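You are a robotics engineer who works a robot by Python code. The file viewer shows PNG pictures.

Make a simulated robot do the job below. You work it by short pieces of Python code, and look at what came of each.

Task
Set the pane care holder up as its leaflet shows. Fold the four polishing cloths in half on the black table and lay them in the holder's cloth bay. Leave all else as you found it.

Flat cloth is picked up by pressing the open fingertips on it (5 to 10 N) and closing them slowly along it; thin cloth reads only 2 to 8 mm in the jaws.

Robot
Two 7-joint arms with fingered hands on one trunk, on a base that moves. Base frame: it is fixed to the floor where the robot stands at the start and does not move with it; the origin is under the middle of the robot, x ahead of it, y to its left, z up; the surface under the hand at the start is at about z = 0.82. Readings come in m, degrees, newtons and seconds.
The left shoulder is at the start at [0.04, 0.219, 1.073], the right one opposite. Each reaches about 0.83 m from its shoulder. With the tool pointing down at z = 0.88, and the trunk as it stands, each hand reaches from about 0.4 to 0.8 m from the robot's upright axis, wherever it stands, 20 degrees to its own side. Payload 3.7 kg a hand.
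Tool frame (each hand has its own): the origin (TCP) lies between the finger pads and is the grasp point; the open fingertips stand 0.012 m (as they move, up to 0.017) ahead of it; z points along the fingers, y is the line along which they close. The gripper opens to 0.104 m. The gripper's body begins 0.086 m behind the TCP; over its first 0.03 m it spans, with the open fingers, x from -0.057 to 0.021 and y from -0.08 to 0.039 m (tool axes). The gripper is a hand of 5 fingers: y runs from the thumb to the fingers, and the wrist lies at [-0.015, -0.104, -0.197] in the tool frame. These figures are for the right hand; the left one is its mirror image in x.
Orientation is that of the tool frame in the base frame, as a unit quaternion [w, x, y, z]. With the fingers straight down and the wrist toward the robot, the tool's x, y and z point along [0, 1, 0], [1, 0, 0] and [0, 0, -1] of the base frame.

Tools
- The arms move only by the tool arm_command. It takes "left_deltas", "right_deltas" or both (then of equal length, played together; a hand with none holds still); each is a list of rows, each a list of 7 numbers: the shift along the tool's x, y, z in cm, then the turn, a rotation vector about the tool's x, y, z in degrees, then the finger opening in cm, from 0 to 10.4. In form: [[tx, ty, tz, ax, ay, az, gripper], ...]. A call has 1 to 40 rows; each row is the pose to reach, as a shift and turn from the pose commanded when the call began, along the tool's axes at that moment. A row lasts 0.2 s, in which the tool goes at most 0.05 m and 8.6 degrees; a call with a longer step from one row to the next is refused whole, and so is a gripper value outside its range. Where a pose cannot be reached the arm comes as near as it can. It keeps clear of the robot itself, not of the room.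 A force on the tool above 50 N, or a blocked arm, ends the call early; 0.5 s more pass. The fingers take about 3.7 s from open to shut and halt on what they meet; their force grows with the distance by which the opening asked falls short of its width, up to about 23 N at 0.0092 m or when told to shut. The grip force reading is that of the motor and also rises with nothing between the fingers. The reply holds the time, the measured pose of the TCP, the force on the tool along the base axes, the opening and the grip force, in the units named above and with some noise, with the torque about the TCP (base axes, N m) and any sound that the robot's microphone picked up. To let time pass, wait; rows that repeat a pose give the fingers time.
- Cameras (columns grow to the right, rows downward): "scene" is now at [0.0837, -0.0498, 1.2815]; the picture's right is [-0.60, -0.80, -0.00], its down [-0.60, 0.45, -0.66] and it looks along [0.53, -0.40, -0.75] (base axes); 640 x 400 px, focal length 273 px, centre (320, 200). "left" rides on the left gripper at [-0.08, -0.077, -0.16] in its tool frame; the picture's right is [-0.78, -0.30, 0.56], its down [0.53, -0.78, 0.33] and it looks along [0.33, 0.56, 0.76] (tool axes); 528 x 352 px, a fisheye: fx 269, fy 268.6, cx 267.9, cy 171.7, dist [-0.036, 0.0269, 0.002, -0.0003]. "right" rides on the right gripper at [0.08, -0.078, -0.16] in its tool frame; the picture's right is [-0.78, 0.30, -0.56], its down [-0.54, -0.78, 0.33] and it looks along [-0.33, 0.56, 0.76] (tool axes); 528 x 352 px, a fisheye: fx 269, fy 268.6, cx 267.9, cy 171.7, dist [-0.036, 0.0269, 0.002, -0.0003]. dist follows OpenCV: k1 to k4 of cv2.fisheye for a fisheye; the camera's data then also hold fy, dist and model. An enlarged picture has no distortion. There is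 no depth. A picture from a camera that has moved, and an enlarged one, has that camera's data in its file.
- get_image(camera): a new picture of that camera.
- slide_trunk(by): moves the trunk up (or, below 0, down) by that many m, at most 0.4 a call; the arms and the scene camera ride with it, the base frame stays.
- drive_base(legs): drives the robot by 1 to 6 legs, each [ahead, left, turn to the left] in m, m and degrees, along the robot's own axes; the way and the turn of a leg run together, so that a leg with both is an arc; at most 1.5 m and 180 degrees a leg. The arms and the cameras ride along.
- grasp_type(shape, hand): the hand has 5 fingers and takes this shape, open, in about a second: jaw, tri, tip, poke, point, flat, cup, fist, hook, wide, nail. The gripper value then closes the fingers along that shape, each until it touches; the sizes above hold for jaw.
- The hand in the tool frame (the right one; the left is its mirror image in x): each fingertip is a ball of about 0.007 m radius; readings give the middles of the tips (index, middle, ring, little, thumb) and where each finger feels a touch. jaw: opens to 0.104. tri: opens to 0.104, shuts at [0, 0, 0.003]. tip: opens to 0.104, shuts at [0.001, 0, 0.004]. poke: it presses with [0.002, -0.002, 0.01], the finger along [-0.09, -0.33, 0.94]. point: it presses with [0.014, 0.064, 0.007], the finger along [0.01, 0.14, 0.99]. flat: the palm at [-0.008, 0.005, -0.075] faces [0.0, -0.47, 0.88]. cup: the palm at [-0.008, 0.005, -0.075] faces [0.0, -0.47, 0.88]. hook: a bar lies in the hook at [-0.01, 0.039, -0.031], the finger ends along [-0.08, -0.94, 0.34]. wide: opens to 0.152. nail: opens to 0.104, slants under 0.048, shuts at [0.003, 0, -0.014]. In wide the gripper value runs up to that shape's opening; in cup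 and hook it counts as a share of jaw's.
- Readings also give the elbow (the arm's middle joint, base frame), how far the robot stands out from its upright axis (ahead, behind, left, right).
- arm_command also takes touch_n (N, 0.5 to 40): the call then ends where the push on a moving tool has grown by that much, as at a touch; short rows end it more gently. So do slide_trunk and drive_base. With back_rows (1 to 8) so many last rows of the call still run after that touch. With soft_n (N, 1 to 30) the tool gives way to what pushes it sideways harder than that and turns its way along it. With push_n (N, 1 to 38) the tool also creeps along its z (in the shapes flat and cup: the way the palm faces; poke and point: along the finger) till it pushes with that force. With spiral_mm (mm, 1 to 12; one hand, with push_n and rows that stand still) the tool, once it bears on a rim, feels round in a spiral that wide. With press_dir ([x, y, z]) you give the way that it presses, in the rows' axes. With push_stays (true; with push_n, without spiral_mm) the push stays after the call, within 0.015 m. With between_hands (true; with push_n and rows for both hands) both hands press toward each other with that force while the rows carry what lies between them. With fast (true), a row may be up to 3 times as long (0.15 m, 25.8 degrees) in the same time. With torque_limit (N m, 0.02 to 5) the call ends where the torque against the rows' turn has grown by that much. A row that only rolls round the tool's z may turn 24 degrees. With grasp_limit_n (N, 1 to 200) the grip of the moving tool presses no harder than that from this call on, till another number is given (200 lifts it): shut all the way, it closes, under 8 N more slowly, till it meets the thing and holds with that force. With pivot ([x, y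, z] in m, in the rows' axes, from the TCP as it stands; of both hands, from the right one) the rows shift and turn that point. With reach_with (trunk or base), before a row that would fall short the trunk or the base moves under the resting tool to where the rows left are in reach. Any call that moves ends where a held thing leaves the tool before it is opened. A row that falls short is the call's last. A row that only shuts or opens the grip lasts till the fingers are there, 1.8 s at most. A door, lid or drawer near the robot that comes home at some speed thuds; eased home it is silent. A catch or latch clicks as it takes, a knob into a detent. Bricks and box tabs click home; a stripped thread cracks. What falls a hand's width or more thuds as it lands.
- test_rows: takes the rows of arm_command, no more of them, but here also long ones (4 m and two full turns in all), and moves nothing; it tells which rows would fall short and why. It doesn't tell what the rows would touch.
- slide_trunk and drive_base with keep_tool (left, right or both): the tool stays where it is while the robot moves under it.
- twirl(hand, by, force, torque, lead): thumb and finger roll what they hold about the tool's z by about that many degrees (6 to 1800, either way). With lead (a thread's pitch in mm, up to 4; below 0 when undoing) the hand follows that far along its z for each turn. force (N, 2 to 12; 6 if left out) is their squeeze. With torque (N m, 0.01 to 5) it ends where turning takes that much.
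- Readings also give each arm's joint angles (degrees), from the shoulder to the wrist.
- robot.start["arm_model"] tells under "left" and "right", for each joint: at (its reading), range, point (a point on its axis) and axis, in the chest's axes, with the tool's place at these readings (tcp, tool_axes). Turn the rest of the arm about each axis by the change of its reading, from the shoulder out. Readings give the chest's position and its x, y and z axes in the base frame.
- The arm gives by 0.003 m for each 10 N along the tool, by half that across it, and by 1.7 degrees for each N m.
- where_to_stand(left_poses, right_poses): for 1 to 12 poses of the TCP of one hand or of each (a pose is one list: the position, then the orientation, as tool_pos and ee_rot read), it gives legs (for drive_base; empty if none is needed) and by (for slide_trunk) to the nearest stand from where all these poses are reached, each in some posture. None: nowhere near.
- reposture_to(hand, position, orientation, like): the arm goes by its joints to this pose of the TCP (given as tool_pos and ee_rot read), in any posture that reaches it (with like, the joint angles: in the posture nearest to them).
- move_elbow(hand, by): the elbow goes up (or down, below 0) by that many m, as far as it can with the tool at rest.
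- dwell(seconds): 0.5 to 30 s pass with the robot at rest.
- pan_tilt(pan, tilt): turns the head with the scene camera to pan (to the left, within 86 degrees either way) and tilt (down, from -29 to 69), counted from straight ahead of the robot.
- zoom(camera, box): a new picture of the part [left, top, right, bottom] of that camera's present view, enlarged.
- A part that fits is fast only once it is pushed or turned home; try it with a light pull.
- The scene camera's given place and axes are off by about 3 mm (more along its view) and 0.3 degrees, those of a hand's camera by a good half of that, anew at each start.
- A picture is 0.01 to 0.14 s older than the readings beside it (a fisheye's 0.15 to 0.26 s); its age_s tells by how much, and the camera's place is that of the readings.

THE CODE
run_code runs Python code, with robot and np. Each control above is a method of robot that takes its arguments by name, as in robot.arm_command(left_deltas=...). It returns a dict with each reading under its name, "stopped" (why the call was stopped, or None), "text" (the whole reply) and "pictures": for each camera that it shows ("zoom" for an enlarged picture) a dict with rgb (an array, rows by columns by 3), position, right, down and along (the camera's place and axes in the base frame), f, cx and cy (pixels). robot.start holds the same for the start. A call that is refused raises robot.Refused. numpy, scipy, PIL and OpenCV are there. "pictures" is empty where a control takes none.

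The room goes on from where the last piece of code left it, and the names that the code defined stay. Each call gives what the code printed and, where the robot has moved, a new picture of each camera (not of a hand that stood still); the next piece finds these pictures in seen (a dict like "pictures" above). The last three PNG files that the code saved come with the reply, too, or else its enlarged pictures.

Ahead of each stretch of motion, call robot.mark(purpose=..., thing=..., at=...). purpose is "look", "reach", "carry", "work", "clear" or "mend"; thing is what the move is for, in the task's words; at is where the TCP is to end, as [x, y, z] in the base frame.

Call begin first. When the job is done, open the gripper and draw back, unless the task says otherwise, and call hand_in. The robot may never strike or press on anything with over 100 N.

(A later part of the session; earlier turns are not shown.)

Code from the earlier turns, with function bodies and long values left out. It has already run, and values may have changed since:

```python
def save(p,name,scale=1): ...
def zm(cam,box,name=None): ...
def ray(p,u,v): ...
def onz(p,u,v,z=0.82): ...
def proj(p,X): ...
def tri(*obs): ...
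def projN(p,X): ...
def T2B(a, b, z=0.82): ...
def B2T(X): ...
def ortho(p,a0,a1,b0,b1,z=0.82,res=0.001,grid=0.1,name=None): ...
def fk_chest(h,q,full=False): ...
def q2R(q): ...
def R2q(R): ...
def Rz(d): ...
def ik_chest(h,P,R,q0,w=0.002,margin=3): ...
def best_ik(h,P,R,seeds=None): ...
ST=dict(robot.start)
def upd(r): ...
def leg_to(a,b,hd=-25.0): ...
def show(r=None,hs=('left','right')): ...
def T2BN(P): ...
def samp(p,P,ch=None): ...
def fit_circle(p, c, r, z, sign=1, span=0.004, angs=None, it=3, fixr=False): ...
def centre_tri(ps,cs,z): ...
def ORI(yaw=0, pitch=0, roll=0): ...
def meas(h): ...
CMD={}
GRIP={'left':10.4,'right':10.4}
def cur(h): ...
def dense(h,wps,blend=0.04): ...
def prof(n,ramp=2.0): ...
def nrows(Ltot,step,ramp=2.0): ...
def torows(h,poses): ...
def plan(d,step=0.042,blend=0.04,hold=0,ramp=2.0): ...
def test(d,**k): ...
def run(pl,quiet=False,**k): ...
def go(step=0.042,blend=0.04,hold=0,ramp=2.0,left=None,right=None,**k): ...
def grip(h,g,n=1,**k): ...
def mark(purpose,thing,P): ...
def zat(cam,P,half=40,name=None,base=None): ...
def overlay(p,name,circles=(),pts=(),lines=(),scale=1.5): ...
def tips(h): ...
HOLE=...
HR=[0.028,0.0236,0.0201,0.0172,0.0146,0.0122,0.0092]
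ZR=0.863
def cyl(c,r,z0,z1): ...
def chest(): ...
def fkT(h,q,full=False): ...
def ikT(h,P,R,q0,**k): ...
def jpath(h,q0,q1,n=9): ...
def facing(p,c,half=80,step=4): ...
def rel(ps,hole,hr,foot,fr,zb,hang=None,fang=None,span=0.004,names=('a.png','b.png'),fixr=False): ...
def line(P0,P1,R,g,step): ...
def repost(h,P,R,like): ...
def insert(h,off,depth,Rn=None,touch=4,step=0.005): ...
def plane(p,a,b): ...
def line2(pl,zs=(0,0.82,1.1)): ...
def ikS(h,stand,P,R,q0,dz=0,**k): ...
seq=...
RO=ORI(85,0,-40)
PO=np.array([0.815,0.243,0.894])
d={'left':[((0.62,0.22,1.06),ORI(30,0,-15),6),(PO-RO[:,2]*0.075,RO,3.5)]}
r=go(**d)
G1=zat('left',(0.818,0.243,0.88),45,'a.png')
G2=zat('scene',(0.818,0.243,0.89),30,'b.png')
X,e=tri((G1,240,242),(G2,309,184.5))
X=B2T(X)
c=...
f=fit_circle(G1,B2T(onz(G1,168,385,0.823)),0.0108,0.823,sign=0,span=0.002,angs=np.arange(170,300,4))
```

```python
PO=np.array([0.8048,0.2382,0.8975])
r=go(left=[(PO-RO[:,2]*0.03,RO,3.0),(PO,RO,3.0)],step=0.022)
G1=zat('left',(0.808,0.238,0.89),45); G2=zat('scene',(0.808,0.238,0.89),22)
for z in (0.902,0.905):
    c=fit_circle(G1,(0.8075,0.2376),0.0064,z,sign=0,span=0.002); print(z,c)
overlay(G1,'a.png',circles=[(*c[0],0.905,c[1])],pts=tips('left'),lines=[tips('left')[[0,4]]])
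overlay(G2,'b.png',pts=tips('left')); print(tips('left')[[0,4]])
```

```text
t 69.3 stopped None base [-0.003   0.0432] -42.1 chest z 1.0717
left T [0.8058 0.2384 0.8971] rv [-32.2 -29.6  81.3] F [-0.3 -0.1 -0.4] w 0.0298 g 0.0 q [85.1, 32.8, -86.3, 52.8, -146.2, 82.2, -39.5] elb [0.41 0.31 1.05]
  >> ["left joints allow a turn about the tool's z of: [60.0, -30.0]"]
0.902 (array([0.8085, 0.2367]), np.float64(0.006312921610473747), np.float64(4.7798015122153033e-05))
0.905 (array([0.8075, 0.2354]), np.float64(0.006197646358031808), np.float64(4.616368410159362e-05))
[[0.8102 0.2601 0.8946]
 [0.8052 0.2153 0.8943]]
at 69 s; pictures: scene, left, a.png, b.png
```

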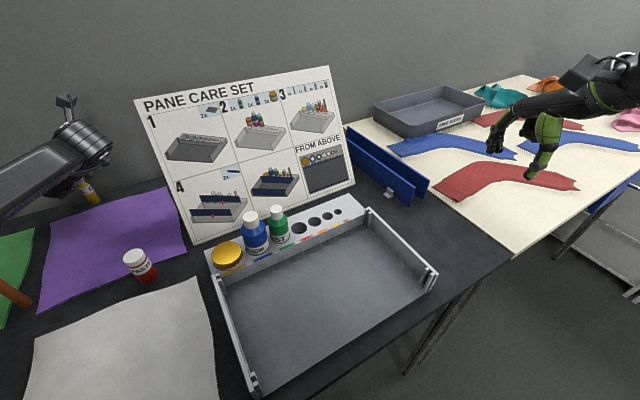

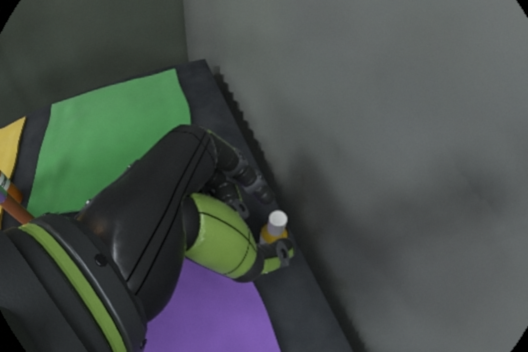

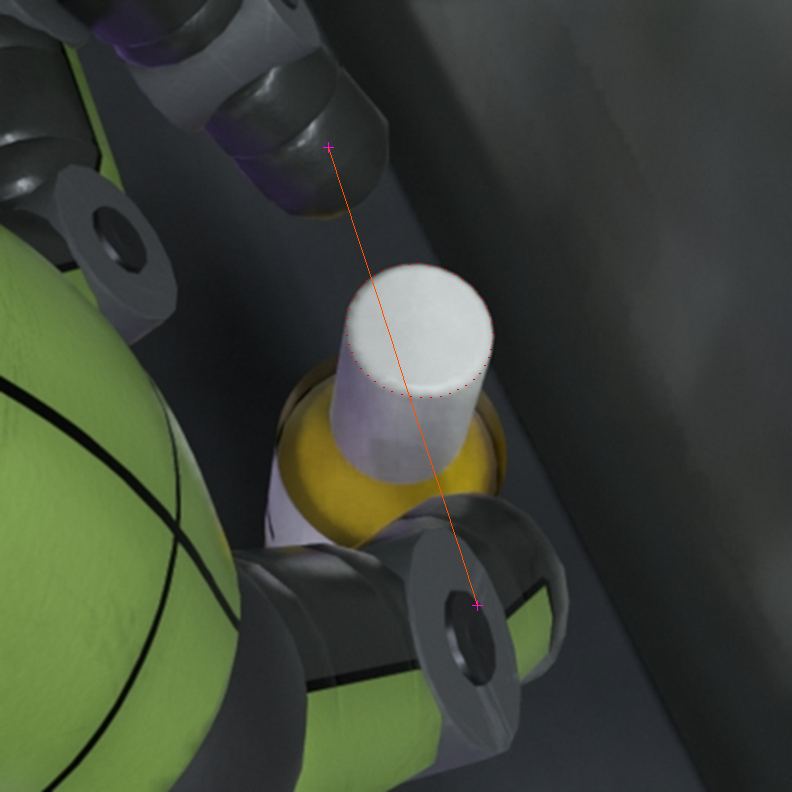

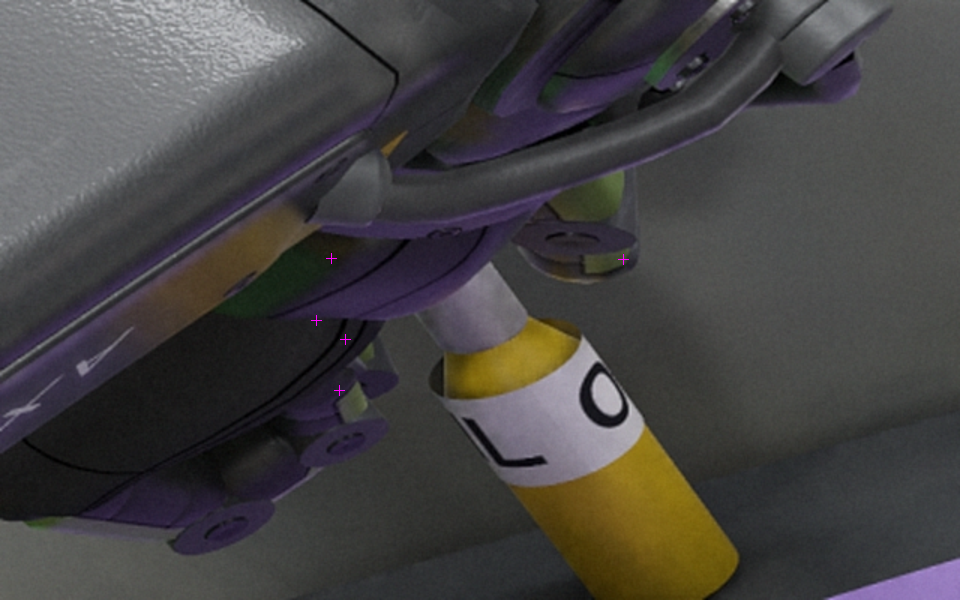

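```python
r=grip('left',0.3,grasp_limit_n=8); print(r['left_touch'],r['left_fingertips'])
G1=zat('left',(0.808,0.238,0.89),45,'a.png')
```

```text
t 71.0 stopped None base [-0.003   0.0432] -42.1 chest z 1.0717
left T [0.8055 0.2388 0.897 ] rv [-32.2 -29.6  81.3] F [-0.4  0.1 -0.3] w 0.0096 g 7.5 q [85.1, 33.0, -86.3, 53.0, -146.2, 82.2, -39.4] elb [0.41 0.31 1.05]
  >> ["left joints allow a turn about the tool's z of: [60.0, -30.0]"]
[[-0.0018, 0.0064, 0.0043], None, None, None, [-0.0008, -0.0064, 0.004]] [[-0.0012, 0.0092, 0.0034], [0.0089, -0.0038, -0.0523], [0.0251, -0.0063, -0.0596], [0.0363, -0.0071, -0.0659], [-0.0007, -0.012, 0.0036]]
at 71 s; pictures: scene, left, a.png
```

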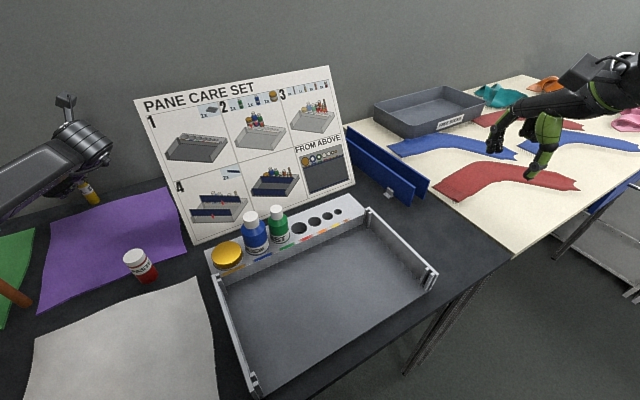

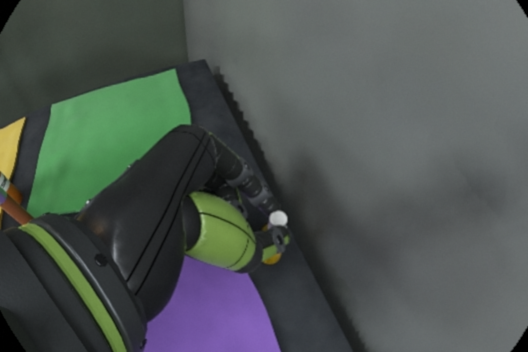

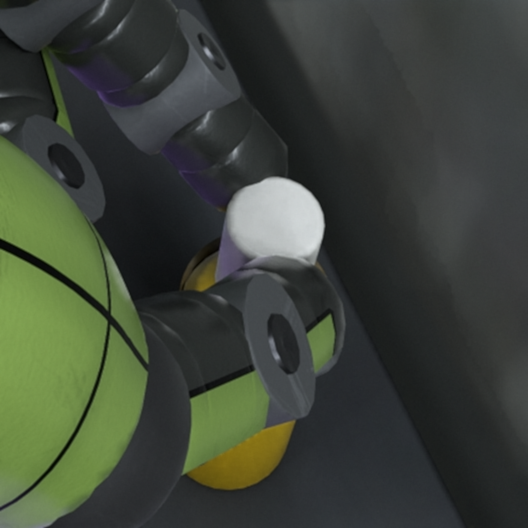

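```python
qL=np.array(ST['left_joint angles'])
for stand in [(-0.12,-0.04,-15),(-0.13,-0.08,-10)]:
  for yw in (30,45,60):
    q,e,el,wr=ikS('left',stand,(0.449,-0.225,0.945),ORI(yw,0,-40),qL); print(stand,yw,q.round(0),round(e,4),el.round(2),wr.round(2))
  for n,P,R in seq[2:]:
        q,e,el,wr=ikS('left',stand,P,R,q); print('  ',n,q.round(0),round(e,4),'elbow',el.round(2),'wrist',wr.round(2))
```

```text
(-0.12, -0.04, -15) 30 [  89.   13.  -86.   93. -143.   87.  -42.] 0.0 [0.29 0.14 1.07] [ 0.29 -0.16  1.09]
(-0.12, -0.04, -15) 45 [  89.    6.  -86.   86. -144.  100.  -32.] 0.0 [0.28 0.09 1.07] [ 0.28 -0.2   1.09]
(-0.12, -0.04, -15) 60 [  89.   -3.  -86.   75. -144.  110.  -25.] 0.0 [0.27 0.05 1.07] [ 0.28 -0.25  1.09]
   paste [  86.   62.  -84.   96. -116.   66. -136.] 0.0 elbow [0.21 0.38 1.06] wrist [0.41 0.17 1.08]
   h4 [  89.   20.  -86.   87. -125.   79. -111.] 0.0 elbow [0.29 0.17 1.07] wrist [ 0.35 -0.11  1.09]
   swab [  90.   86.  -82.   82.  -99.   61. -168.] 0.0 elbow [0.1  0.46 1.07] wrist [0.39 0.42 1.11]
   h5 [  94.   13.  -88.   80. -121.   79. -111.] 0.0 elbow [0.29 0.13 1.1 ] wrist [ 0.35 -0.15  1.12]
   brush [  90.   71.  -83.   73. -104.   61. -161.] 0.0 elbow [0.17 0.42 1.07] wrist [0.45 0.35 1.11]
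   h7 [  95.    2.  -89.   65. -120.   77. -113.] 0.0 elbow [0.28 0.07 1.1 ] wrist [ 0.36 -0.21  1.12]
(-0.13, -0.08, -10) 30 [  89.   14.  -86.   93. -142.   83.  -46.] 0.0 [0.26 0.13 1.07] [ 0.29 -0.16  1.09]
(-0.13, -0.08, -10) 45 [  89.    6.  -86.   87. -144.   97.  -35.] 0.0 [0.26 0.09 1.07] [ 0.28 -0.2   1.09]
(-0.13, -0.08, -10) 60 [  89.   -2.  -86.   77. -144.  107.  -27.] 0.0 [0.25 0.05 1.07] [ 0.28 -0.25  1.09]
   paste [  85.   57.  -81.   88. -113.   64. -145.] 0.0 elbow [0.18 0.35 1.06] wrist [0.41 0.17 1.08]
   h4 [  88.   20.  -84.   86. -125.   77. -117.] 0.0 elbow [0.26 0.16 1.06] wrist [ 0.35 -0.11  1.09]
   swab [ 120.   75. -123.   73.  -90.   52. -169.] 0.0059 elbow [0.09 0.41 1.11] wrist [0.38 0.41 1.11]
   h5 [ 111.   10. -114.   79. -101.   59. -109.] 0.0 elbow [0.25 0.11 1.18] wrist [ 0.35 -0.15  1.12]
   brush [ 103.   61. -105.   60.  -90.   53. -169.] 0.0018 elbow [0.16 0.37 1.1 ] wrist [0.45 0.35 1.11]
   h7 [ 104.    0. -105.   66. -105.   65. -113.] 0.0 elbow [0.25 0.06 1.15] wrist [ 0.36 -0.21  1.12]
at 71 s; pictures: none, as the robot has not moved
```

```python
def boxdist(h,P,R,pts,lo=(-0.058,-0.068,-0.129),hi=(0.024,0.065,0.01)):
    lo=np.array(lo);hi=np.array(hi); out=[]
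    for X in pts:
        t=R.T@(np.array(X)-np.array(P))
        if h=='left': t=t*np.array([-1,1,1])
        out.append(np.linalg.norm(np.maximum(0,np.maximum(lo-t,t-hi))))
    return np.round(out,3)
for yw in (40,50,60): print(yw,boxdist('left',(0.449,-0.223,0.904),ORI(yw,0,-40),[(0.4496,-0.1124,0.941),(0.4496,-0.1124,0.915),(0.4487,-0.063,0.945),(0.41,-0.29,0.886)]))
mark('carry','yellow oil bottle',(0.449,-0.223,0.904))
P,R=cur('left')
d={'left':[(P+[-0.008,0,0.05],),((0.62,0.18,1.04),ORI(55,0,-40))]}
t=test(d,blend=0.025)
if 'every row' in t['text']:
    r=go(blend=0.025,step=0.038,**d); print(r['left_touch'])
    if not r['stopped']:
        r=upd(robot.drive_base(legs=[leg_to(-0.115,-0.04,-25-17)])); CMD.clear(); show(r)
        t=test({'left':[((0.38,-0.06,1.04),ORI(50,0,-40)),((0.43,-0.215,1.02),),((0.449,-0.223,0.95),),((0.449,-0.223,0.90),)]})
```

```text
40 [0.007 0.007 0.039 0.021]
50 [0.02  0.02  0.057 0.015]
60 [0.031 0.031 0.073 0.01 ]
9 every row is in reach
left fingertips at the last pose, as now bent (base frame): [[0.649, -0.097, 1.037], [0.615, -0.066, 1.074], [0.604, -0.052, 1.069], [0.598, -0.042, 1.067], [0.629, -0.106, 1.037]]
t 73.3 stopped None base [-0.003   0.0432] -42.1 chest z 1.0717
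left T [0.6204 0.1812 1.0395] rv [-36.7 -19.4  52.7] F [-0.   0.1 -0.7] w 0.0096 g 7.8 q [97.6, 59.3, -77.8, 113.8, -131.7, 98.0, -49.2] elb [0.35 0.44 1.1 ]
  >> ["left joints allow a turn about the tool's z of: [90.0, -250.0]"]
[[-0.002, 0.0057, 0.0039], None, None, None, [-0.0009, -0.0072, 0.0042]]
t 75.1 stopped None base [-0.1124 -0.0397] -41.6 chest z 1.0719
left T [0.5073 0.1005 1.0406] rv [-36.6 -19.5  52.9] F [-0.3  0.1 -0.5] w 0.0096 g 8.1 q [97.6, 59.2, -77.8, 113.7, -131.6, 98.0, -49.2] elb [0.23 0.36 1.1 ]
right T [ 0.1687 -0.5672  1.0295] rv [  0.3  -0.  -16.5] F [0. 0. 0.] w 0.0653 g 0.1 q [51.3, 78.5, -13.8, 109.7, 80.0, -94.3, 22.1] elb [-0.16 -0.58  1.04]
14 every row is in reach
left fingertips at the last pose, as now bent (base frame): [[0.324, -0.391, 0.897], [0.293, -0.354, 0.939], [0.284, -0.338, 0.934], [0.277, -0.328, 0.93], [0.304, -0.399, 0.898]]
at 75 s; pictures: scene, right, left
```

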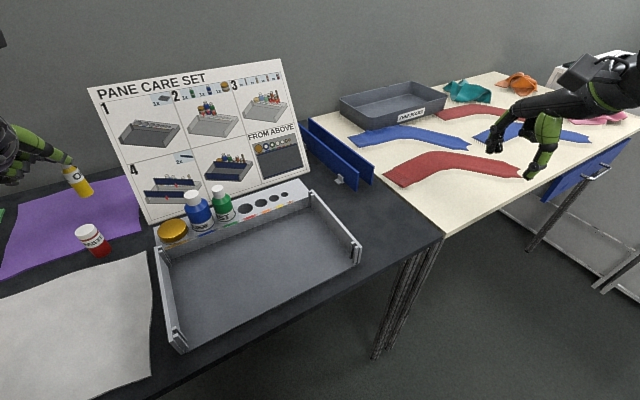

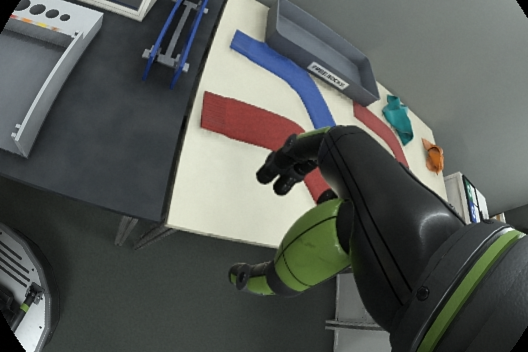

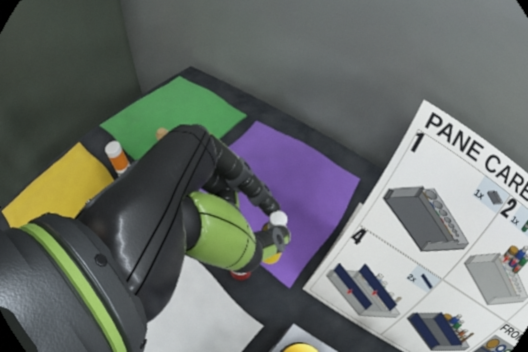

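```python
r=go(left=[((0.38,-0.06,1.04),ORI(50,0,-40)),((0.448,-0.222,1.02),),((0.448,-0.222,0.948),)],blend=0.04)
print(r['left_touch'])
H1=zat('left',(0.4516,-0.225,0.885),35); H2=zat('scene',(0.4516,-0.225,0.895),24); H3=zat('right',(0.4516,-0.225,0.89),30)
for n,p in zip('abc',(H1,H2,H3)): overlay(p,n+'.png',circles=[(*HOLE[i],ZR,HR[i]) for i in (4,5,6)])
```

```text
t 78.2 stopped None base [-0.1124 -0.0397] -41.6 chest z 1.0714
left T [ 0.4483 -0.2219  0.9474] rv [-37.5 -17.1  48. ] F [-0.3  0.2 -0.5] w 0.0096 g 8.1 q [107.8, 4.3, -108.4, 88.3, -120.8, 91.5, -14.0] elb [0.28 0.07 1.16]
  >> ["left joints allow a turn about the tool's z of: [70.0, -250.0]"]
[[-0.002, 0.0063, 0.004], None, None, None, [-0.0017, -0.0073, 0.0042]]
at 78 s; pictures: scene, left, a.png, b.png, c.png
```

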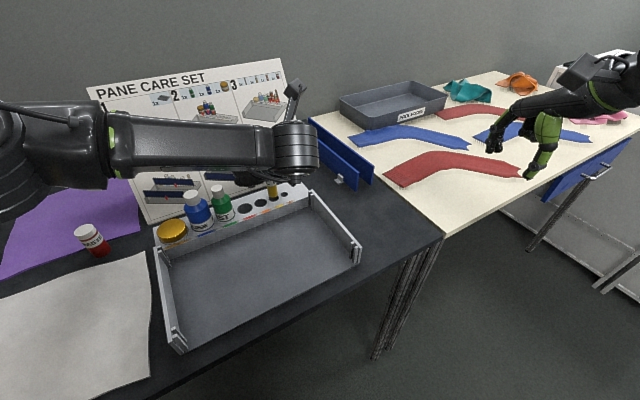

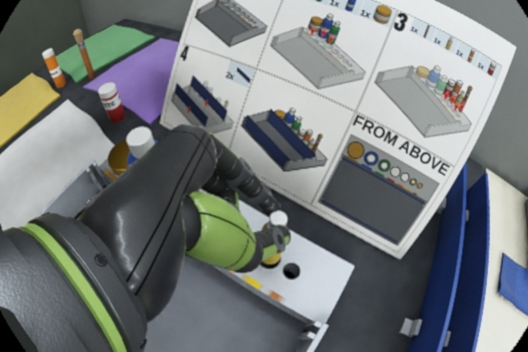

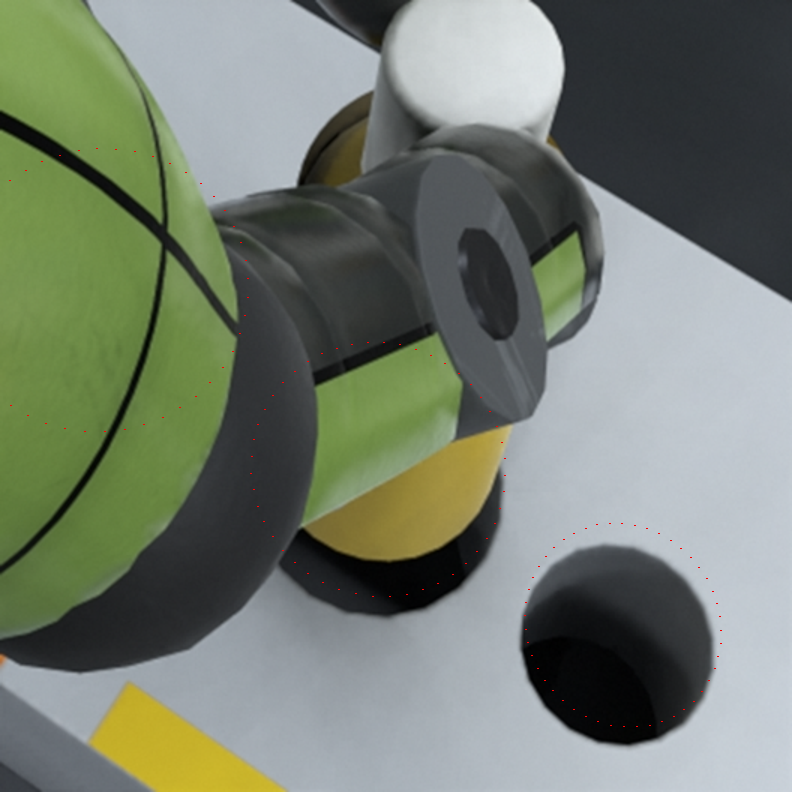

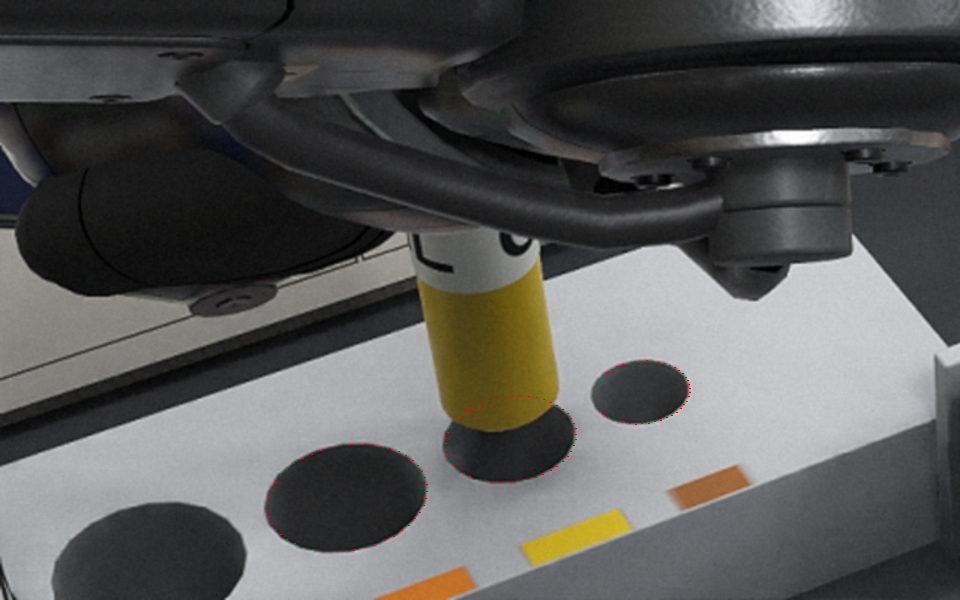

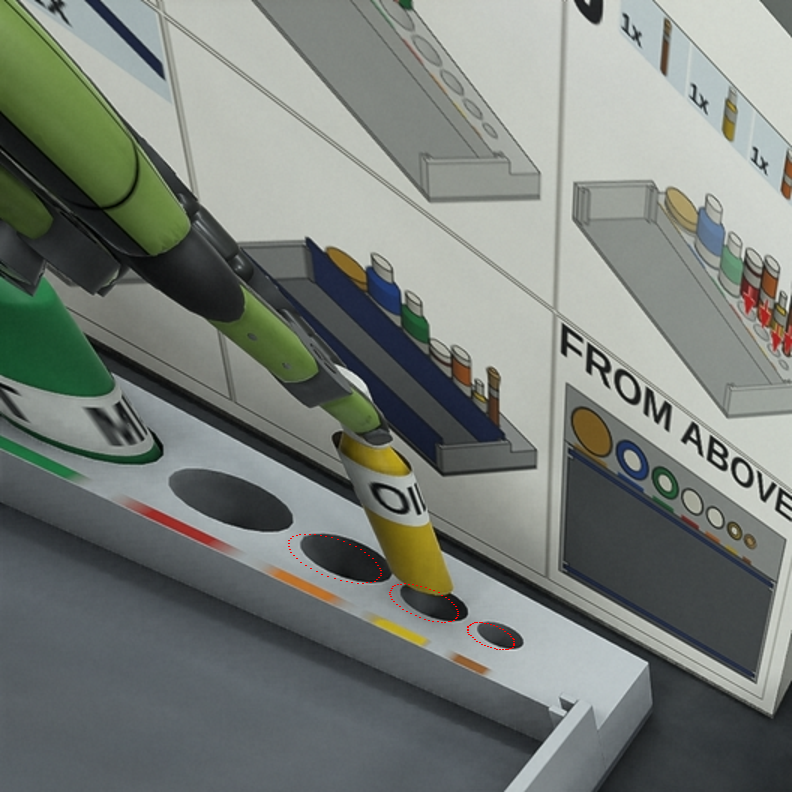

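```python
def relN(ps,hole,hr,foot,fr,zb,hang,fang,span=0.002,fixr=True,hspan=0.002):
    A=[];b=[];out=[]
    for i,p in enumerate(ps):
        hc=fit_circle(p,hole[i],hr,ZR,span=hspan,it=4,angs=hang[i],fixr=True)
        fc=fit_circle(p,foot[i],fr,zb,sign=0,span=span,it=4,angs=fang[i],fixr=fixr)
        o=B2T(p['position']); sl=(o[:2]-fc[0])/(o[2]-zb); d=fc[0]-hc[0]
        print('hole',hc[0],round(hc[2],5),'foot',fc[0],round(fc[1],4),round(fc[2],5),'off',d,'per z',sl)
        overlay(p,'abc'[i]+'.png',circles=[(*hc[0],ZR,hr),(*fc[0],zb,fc[1])])
        A+= [[1,0,-sl[0]],[0,1,-sl[1]]]; b+=list(d); out.append((d,sl))
    x=np.linalg.lstsq(np.array(A),np.array(b),rcond=None)[0]
    print('offset',x[:2],'foot z',zb+x[2],[d+sl*x[2] for d,sl in out]); return x[:2],zb+x[2]
zb=0.874
px=lambda p,u,v,z:B2T(onz(p,u/1.5,v/1.5,z))[:2]
off,zf=relN([H1,H2,H3],[px(H1,375,487,ZR),HOLE[5],px(H3,433,603,ZR)],HR[5],[px(H1,385,443,zb),px(H2,500,392,zb),px(H3,422,578,zb)],0.0108,zb,
  hang=[np.arange(170,290,4),np.arange(90,250,4),np.arange(150,310,4)],fang=[np.arange(170,280,4),np.arange(90,240,4),np.arange(160,300,4)])
```

```text
hole [ 0.4501 -0.2257] 4e-05 foot [ 0.4501 -0.2253] 0.0108 1e-05 off [0.     0.0004] per z [-0.3348 -0.1179]
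hole [ 0.4519 -0.2247] 5e-05 foot [ 0.4527 -0.2245] 0.0108 7e-05 off [0.0009 0.0002] per z [-1.1362  0.3225]
hole [ 0.456 -0.227] 0.00012 foot [ 0.4571 -0.2251] 0.0108 0.00015 off [0.0011 0.002 ] per z [-1.0781 -0.7707]
offset [-0.0006  0.0006] foot z 0.8754789096197483 [array([-0.0005,  0.0003]), array([-0.0008,  0.0007]), array([-0.0005,  0.0008])]
at 78 s; pictures: a.png, b.png, c.png
```

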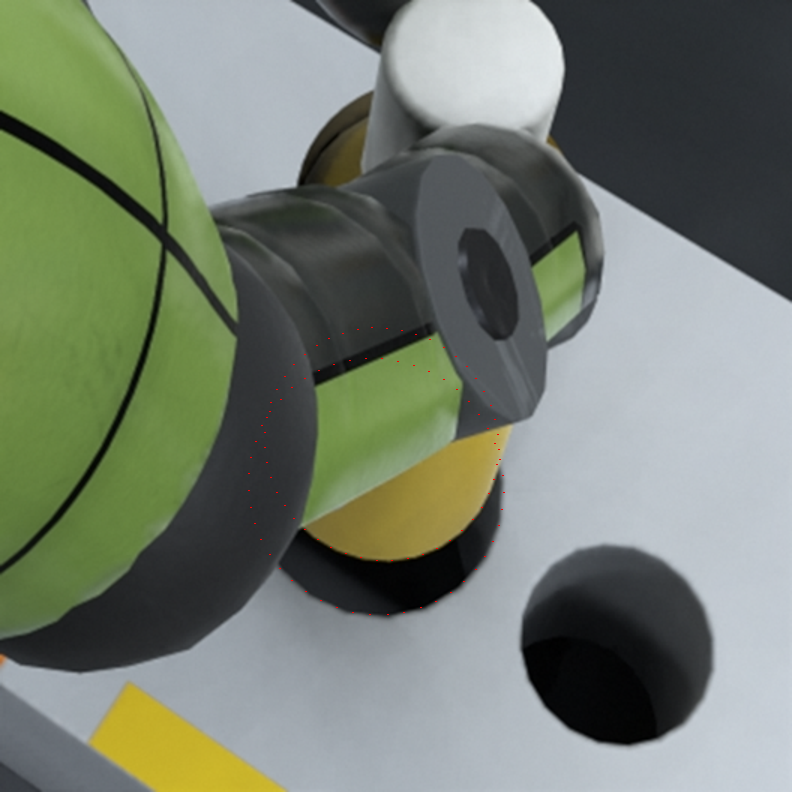

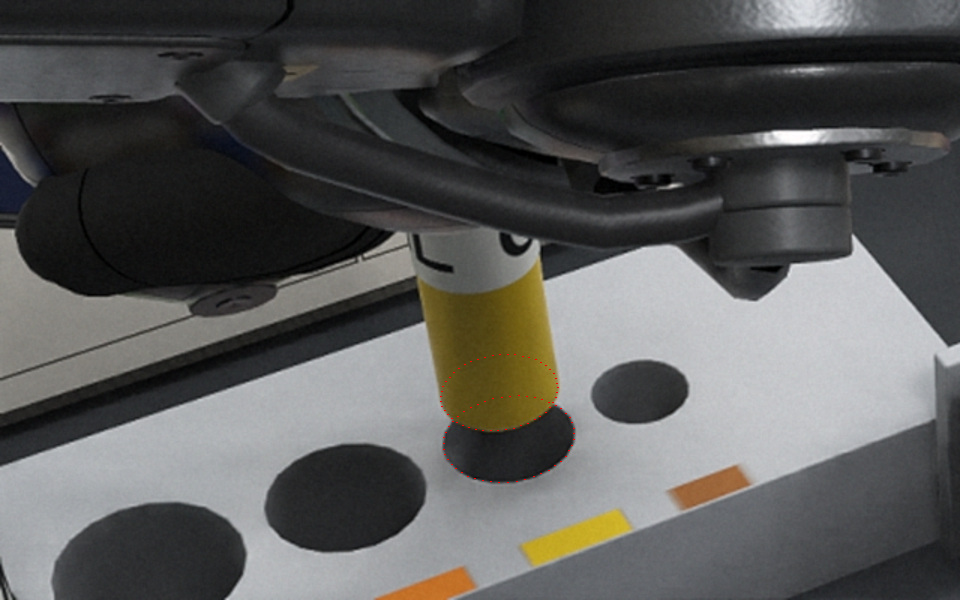

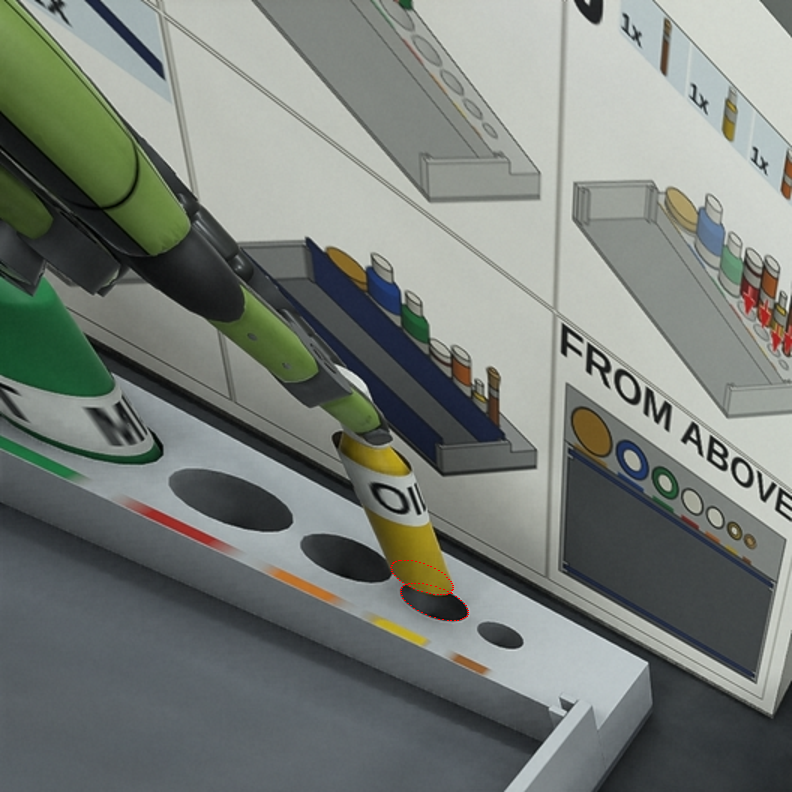

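```python
r=insert('left',off,0.048,touch=3); print(r['left_touch'])
H3=zat('right',(0.4516,-0.225,0.89),30,'a.png'); H1=zat('left',(0.4516,-0.225,0.885),45,'b.png')
```

```text
t 81.1 stopped stopped in row 11 (left hand): the force on the tool changed by as much as was asked; the commanded pose now lies on the row's line, as far along as the tool got base [-0.1124 -0.0397] -41.6 chest z 1.0714
left T [ 0.4491 -0.2231  0.9042] rv [-37.5 -17.1  48. ] F [-0.5 -0.  -0.1] w 0.0096 g 8.6 q [103.6, 3.3, -111.3, 87.8, -124.3, 89.7, -10.6] elb [0.29 0.07 1.14]
  >> ["left joints allow a turn about the tool's z of: [70.0, -250.0]", "stopped in row 11 (left hand): the force on the tool changed by as much as was asked; the commanded pose now lies on the row's line, as far along as the tool got"]
[[-0.0015, 0.0056, 0.0047], None, None, None, [-0.0027, -0.0067, 0.0043]]
at 81 s; pictures: scene, left, a.png, b.png
```

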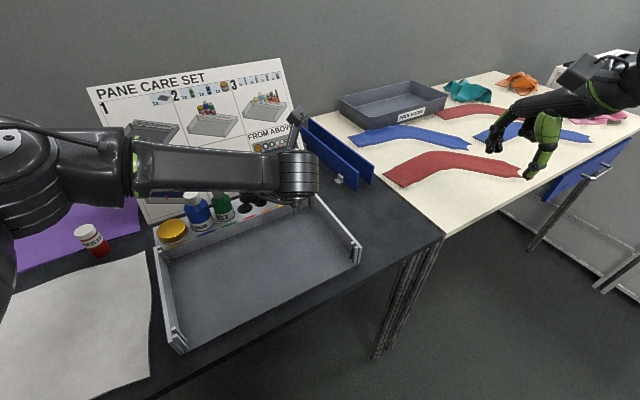

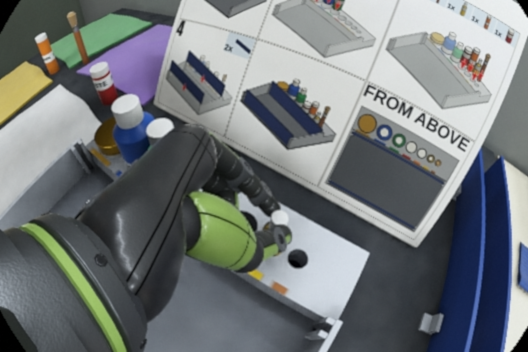

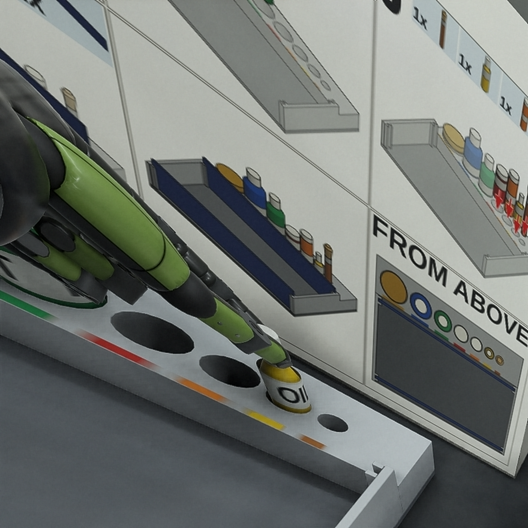

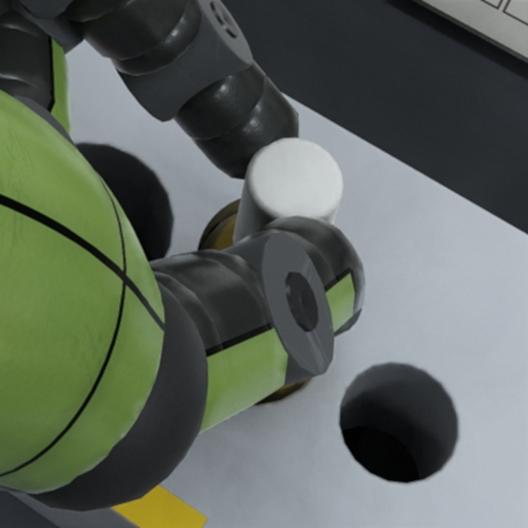

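```python
mark('clear','yellow oil bottle',(0.43,-0.2,1.01))
r=grip('left',2.6,quiet=True)
P,R=cur('left')
r=go(left=[(P+[0,0,0.07],),((0.42,-0.16,1.02),ORI(35,0,-25))],blend=0.02,quiet=True)
mark('reach','red paste tub',(0.513,0.14,0.886))
r=upd(robot.grasp_type(shape='tri',hand='left')); GRIP['left']=10.4
d={'left':[((0.47,0.10,1.01),ORI(0),6.5),((0.512,0.14,0.97),ORI(0),5.6),((0.512,0.14,0.94),ORI(0),5.4)]}
t=test(d,blend=0.03)
if 'every row' in t['text']:
    r=go(blend=0.03,**d)
    G1=zat('left',(0.513,0.14,0.89),55); G2=zat('scene',(0.513,0.14,0.89),30)
    for z in (0.890,0.893): 
        c=fit_circle(G1,(0.512,0.14),0.0163,z,sign=0,span=0.005,it=5); print('hand',z,c)
    c2=fit_circle(G2,(0.513,0.14),0.0163,0.890,sign=0,span=0.002); print('scene',c2)
    overlay(G1,'a.png',circles=[(*c[0],z,c[1])],pts=tips('left'))
    overlay(G2,'b.png',circles=[(*c2[0],0.89,c2[1])],pts=tips('left'))
```

```text
>> ["left joints allow a turn about the tool's z of: [70.0, -250.0]"]
  >> ["left joints allow a turn about the tool's z of: [100.0, -240.0]"]
11 every row is in reach
left fingertips at the last pose, as now bent (base frame): [[0.573, -0.121, 0.939], [0.579, -0.105, 0.938], [0.527, -0.063, 0.998], [0.531, -0.052, 1.004], [0.47, -0.064, 0.939]]
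t 88.0 stopped None base [-0.1124 -0.0397] -41.6 chest z 1.0713
left T [0.5116 0.1413 0.9412] rv [ 0.1 -0.1  0.1] F [-0.5  0.1 -0.3] w 0.0514 g 0.0 q [116.1, 62.5, -111.8, 100.1, -109.2, 68.0, -121.5] elb [0.21 0.37 1.14]
  >> ["left joints allow a turn about the tool's z of: [30.0, -130.0]"]
hand 0.89 (array([0.5108, 0.1383]), np.float64(0.015650239428401415), np.float64(6.051658146282411e-05))
hand 0.893 (array([0.5097, 0.1372]), np.float64(0.015433102014331066), np.float64(5.481909896188752e-05))
scene (array([0.5138, 0.1424]), np.float64(0.016119752361277873), np.float64(0.00012558521302277748))
at 88 s; pictures: scene, left, a.png, b.png
```

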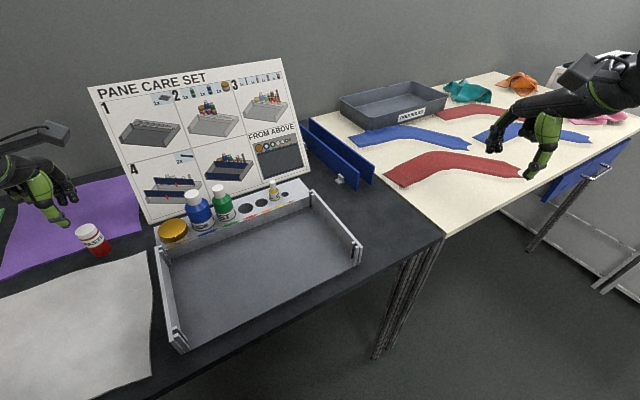

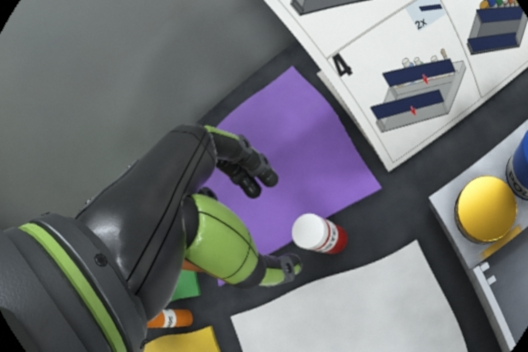

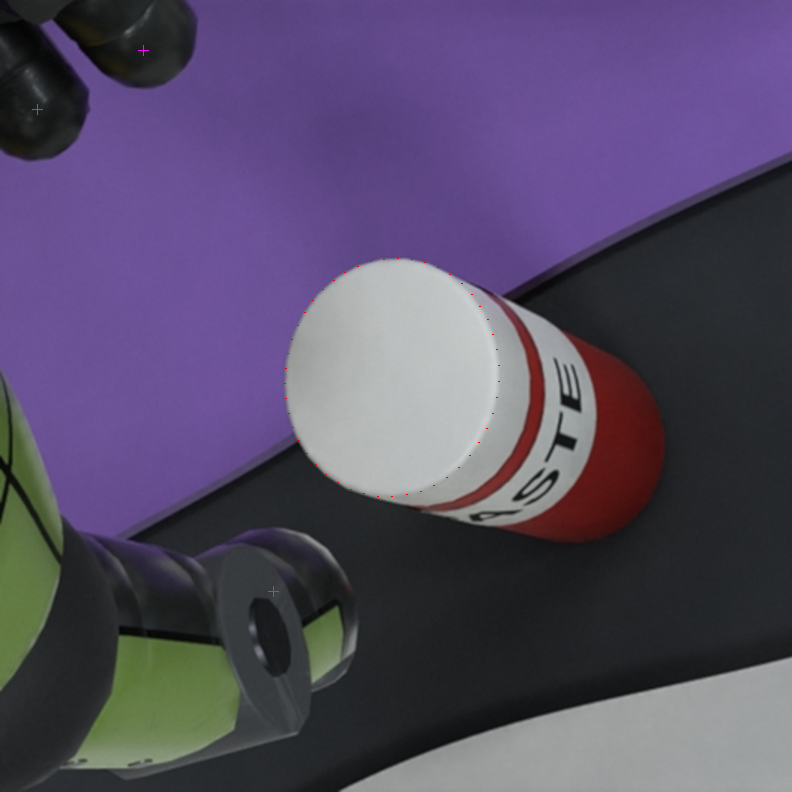

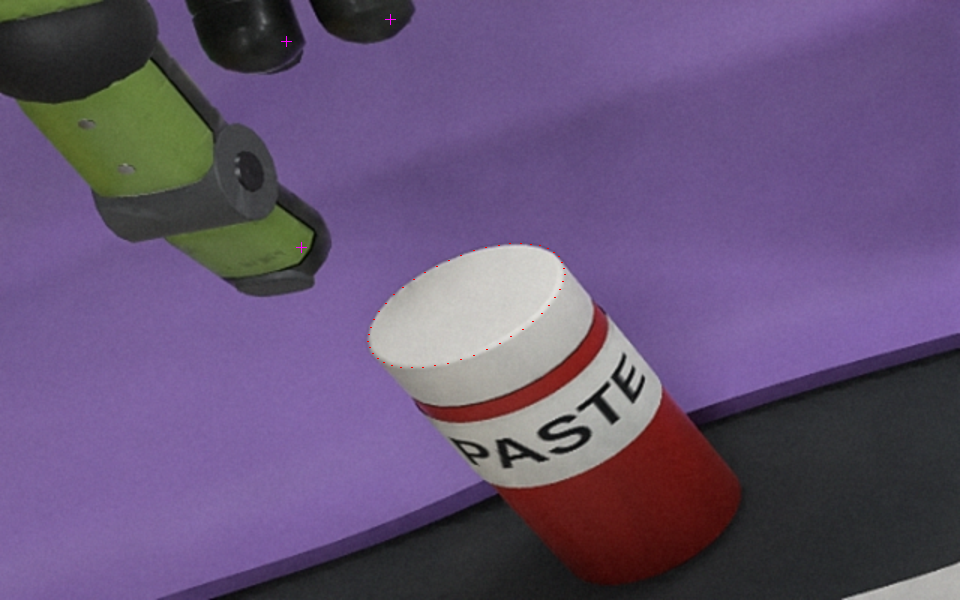

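```python
r=go(left=[((0.5115,0.1385,0.91),ORI(0),5.0),((0.5115,0.1385,0.887),)],step=0.022,quiet=True)
r=grip('left',1.8,grasp_limit_n=10); print(r['left_touch'])
d={'left':[((0.5115,0.1385,0.965),),((0.36,0.0,0.985),ORI(-15)),((0.37,-0.157,0.985),ORI(-28)),((0.449,-0.157,0.98),),((0.449,-0.157,0.939),)]}
t=test(d,blend=0.035)
if 'every row' in t['text'] and sum(x is not None for x in r['left_touch'])==3:
    mark('carry','red paste tub',(0.449,-0.157,0.894))
    r=go(blend=0.035,**d); print(r['left_touch'])
    H1=zat('left',(*HOLE[3],0.885),45); H2=zat('scene',(*HOLE[3],0.895),26); H3=zat('right',(*HOLE[3],0.89),25)
    for n,p in zip('abc',(H1,H2,H3)): overlay(p,n+'.png',circles=[(*HOLE[i],ZR,HR[i]) for i in (3,4)])
```

```text
>> ["left joints allow a turn about the tool's z of: [30.0, -140.0]"]
t 90.7 stopped None base [-0.1124 -0.0397] -41.6 chest z 1.0713
left T [0.5114 0.1397 0.8881] rv [ 0.1 -0.1  0.1] F [-0.4 -0.1 -0.2] w 0.0254 g 9.9 q [110.0, 62.9, -113.4, 101.5, -115.2, 62.8, -116.8] elb [0.21 0.37 1.12]
  >> ["left joints allow a turn about the tool's z of: [30.0, -140.0]"]
[[-0.0075, 0.0159, 0.0038], [0.0067, 0.0139, 0.0028], None, None, [-0.0009, -0.0151, 0.003]]
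16 every row is in reach
left fingertips at the last pose, as now bent (base frame): [[0.346, -0.353, 0.936], [0.359, -0.341, 0.937], [0.356, -0.311, 1.001], [0.365, -0.304, 1.007], [0.329, -0.316, 0.936]]
t 94.3 stopped None base [-0.1124 -0.0397] -41.6 chest z 1.0712
left T [ 0.4489 -0.1573  0.9391] rv [  0.4  -0.2 -27.7] F [-0.4  0.1 -0.8] w 0.0247 g 10.3 q [109.0, 25.3, -104.4, 91.5, -105.4, 63.2, -118.4] elb [0.29 0.19 1.16]
  >> ["left joints allow a turn about the tool's z of: [30.0, -110.0]"]
[[-0.008, 0.0154, 0.0041], [0.0063, 0.0145, 0.0041], None, None, [-0.0011, -0.015, 0.0027]]
at 94 s; pictures: scene, left, a.png, b.png, c.png
```

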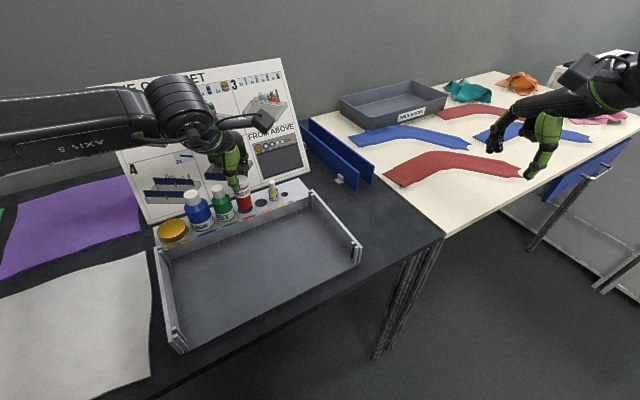

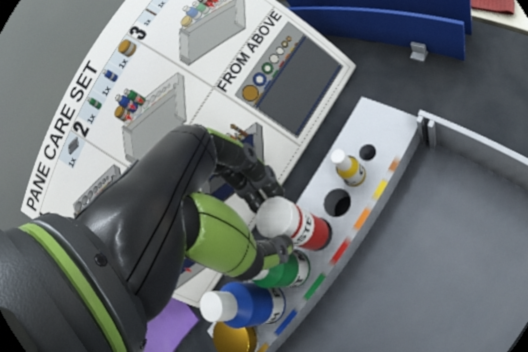

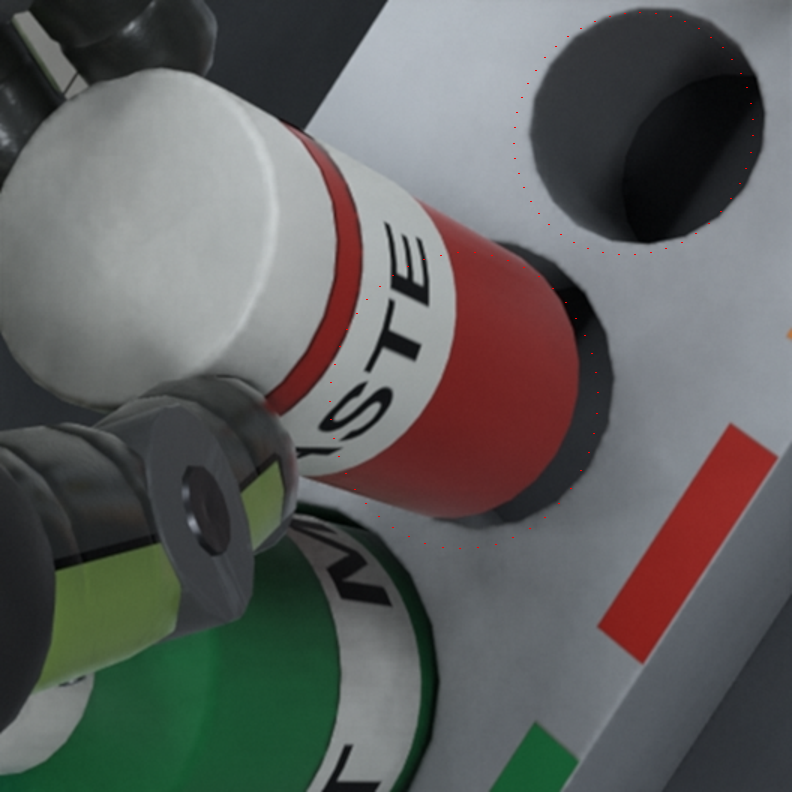

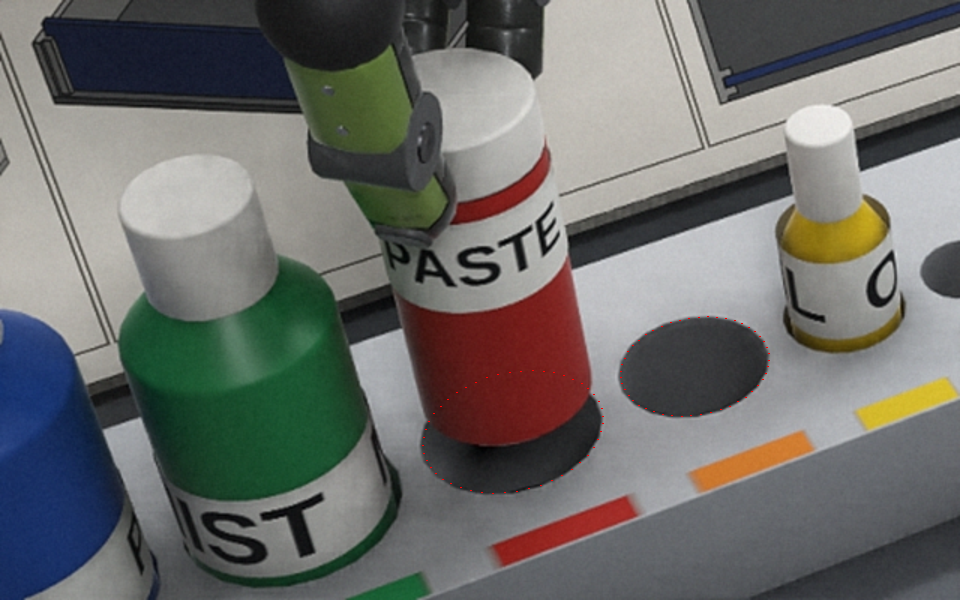

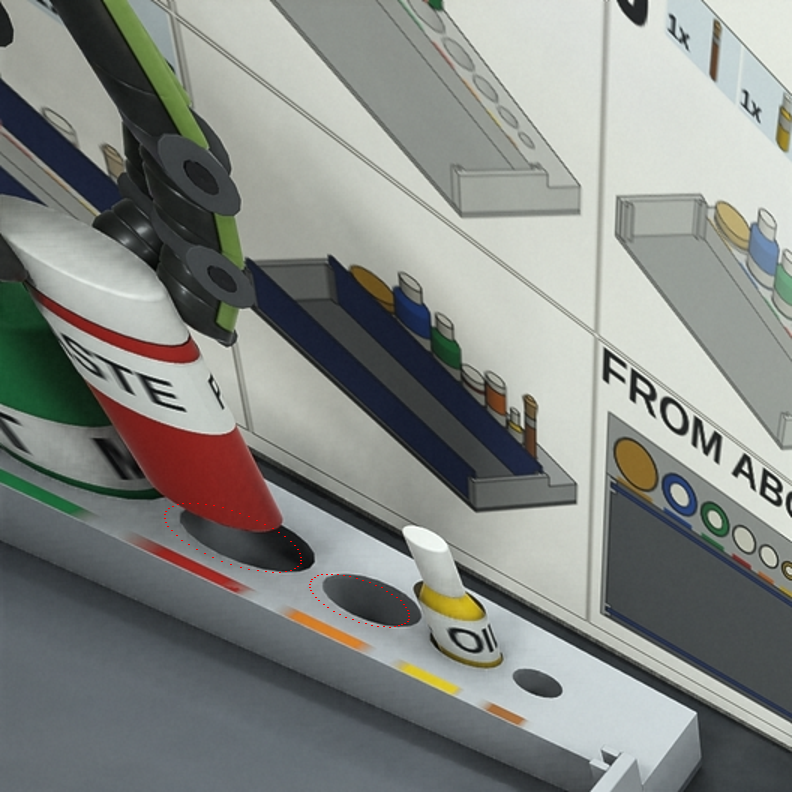

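```python
zb=0.873
off,zf=relN([H1,H2,H3],[px(H1,478,388,ZR),HOLE[3],px(H3,247,538,ZR)],HR[3],[px(H1,445,378,zb),px(H2,508,390,zb),px(H3,215,500,zb)],0.0158,zb,
  hang=[np.arange(140,270,4),np.arange(90,250,4),np.arange(160,310,4)],fang=[np.arange(130,270,4),np.arange(90,240,4),np.arange(160,300,4)])
```

```text
hole [ 0.4502 -0.1578] 0.0001 foot [ 0.4486 -0.1581] 0.0158 3e-05 off [-0.0016 -0.0003] per z [-0.4706 -0.1554]
hole [ 0.4504 -0.1549] 5e-05 foot [ 0.4512 -0.1563] 0.0158 0.00015 off [ 0.0008 -0.0015] per z [-1.1295  0.1602]
hole [ 0.4547 -0.1571] 0.00015 foot [ 0.458  -0.1516] 0.0158 0.00016 off [0.0033 0.0054] per z [-1.077  -0.9997]
offset [-0.0045 -0.0007] foot z 0.878934750288471 [array([-0.0044, -0.0012]), array([-0.0059, -0.0005]), array([-0.0031, -0.0005])]
at 94 s; pictures: a.png, b.png, c.png
```

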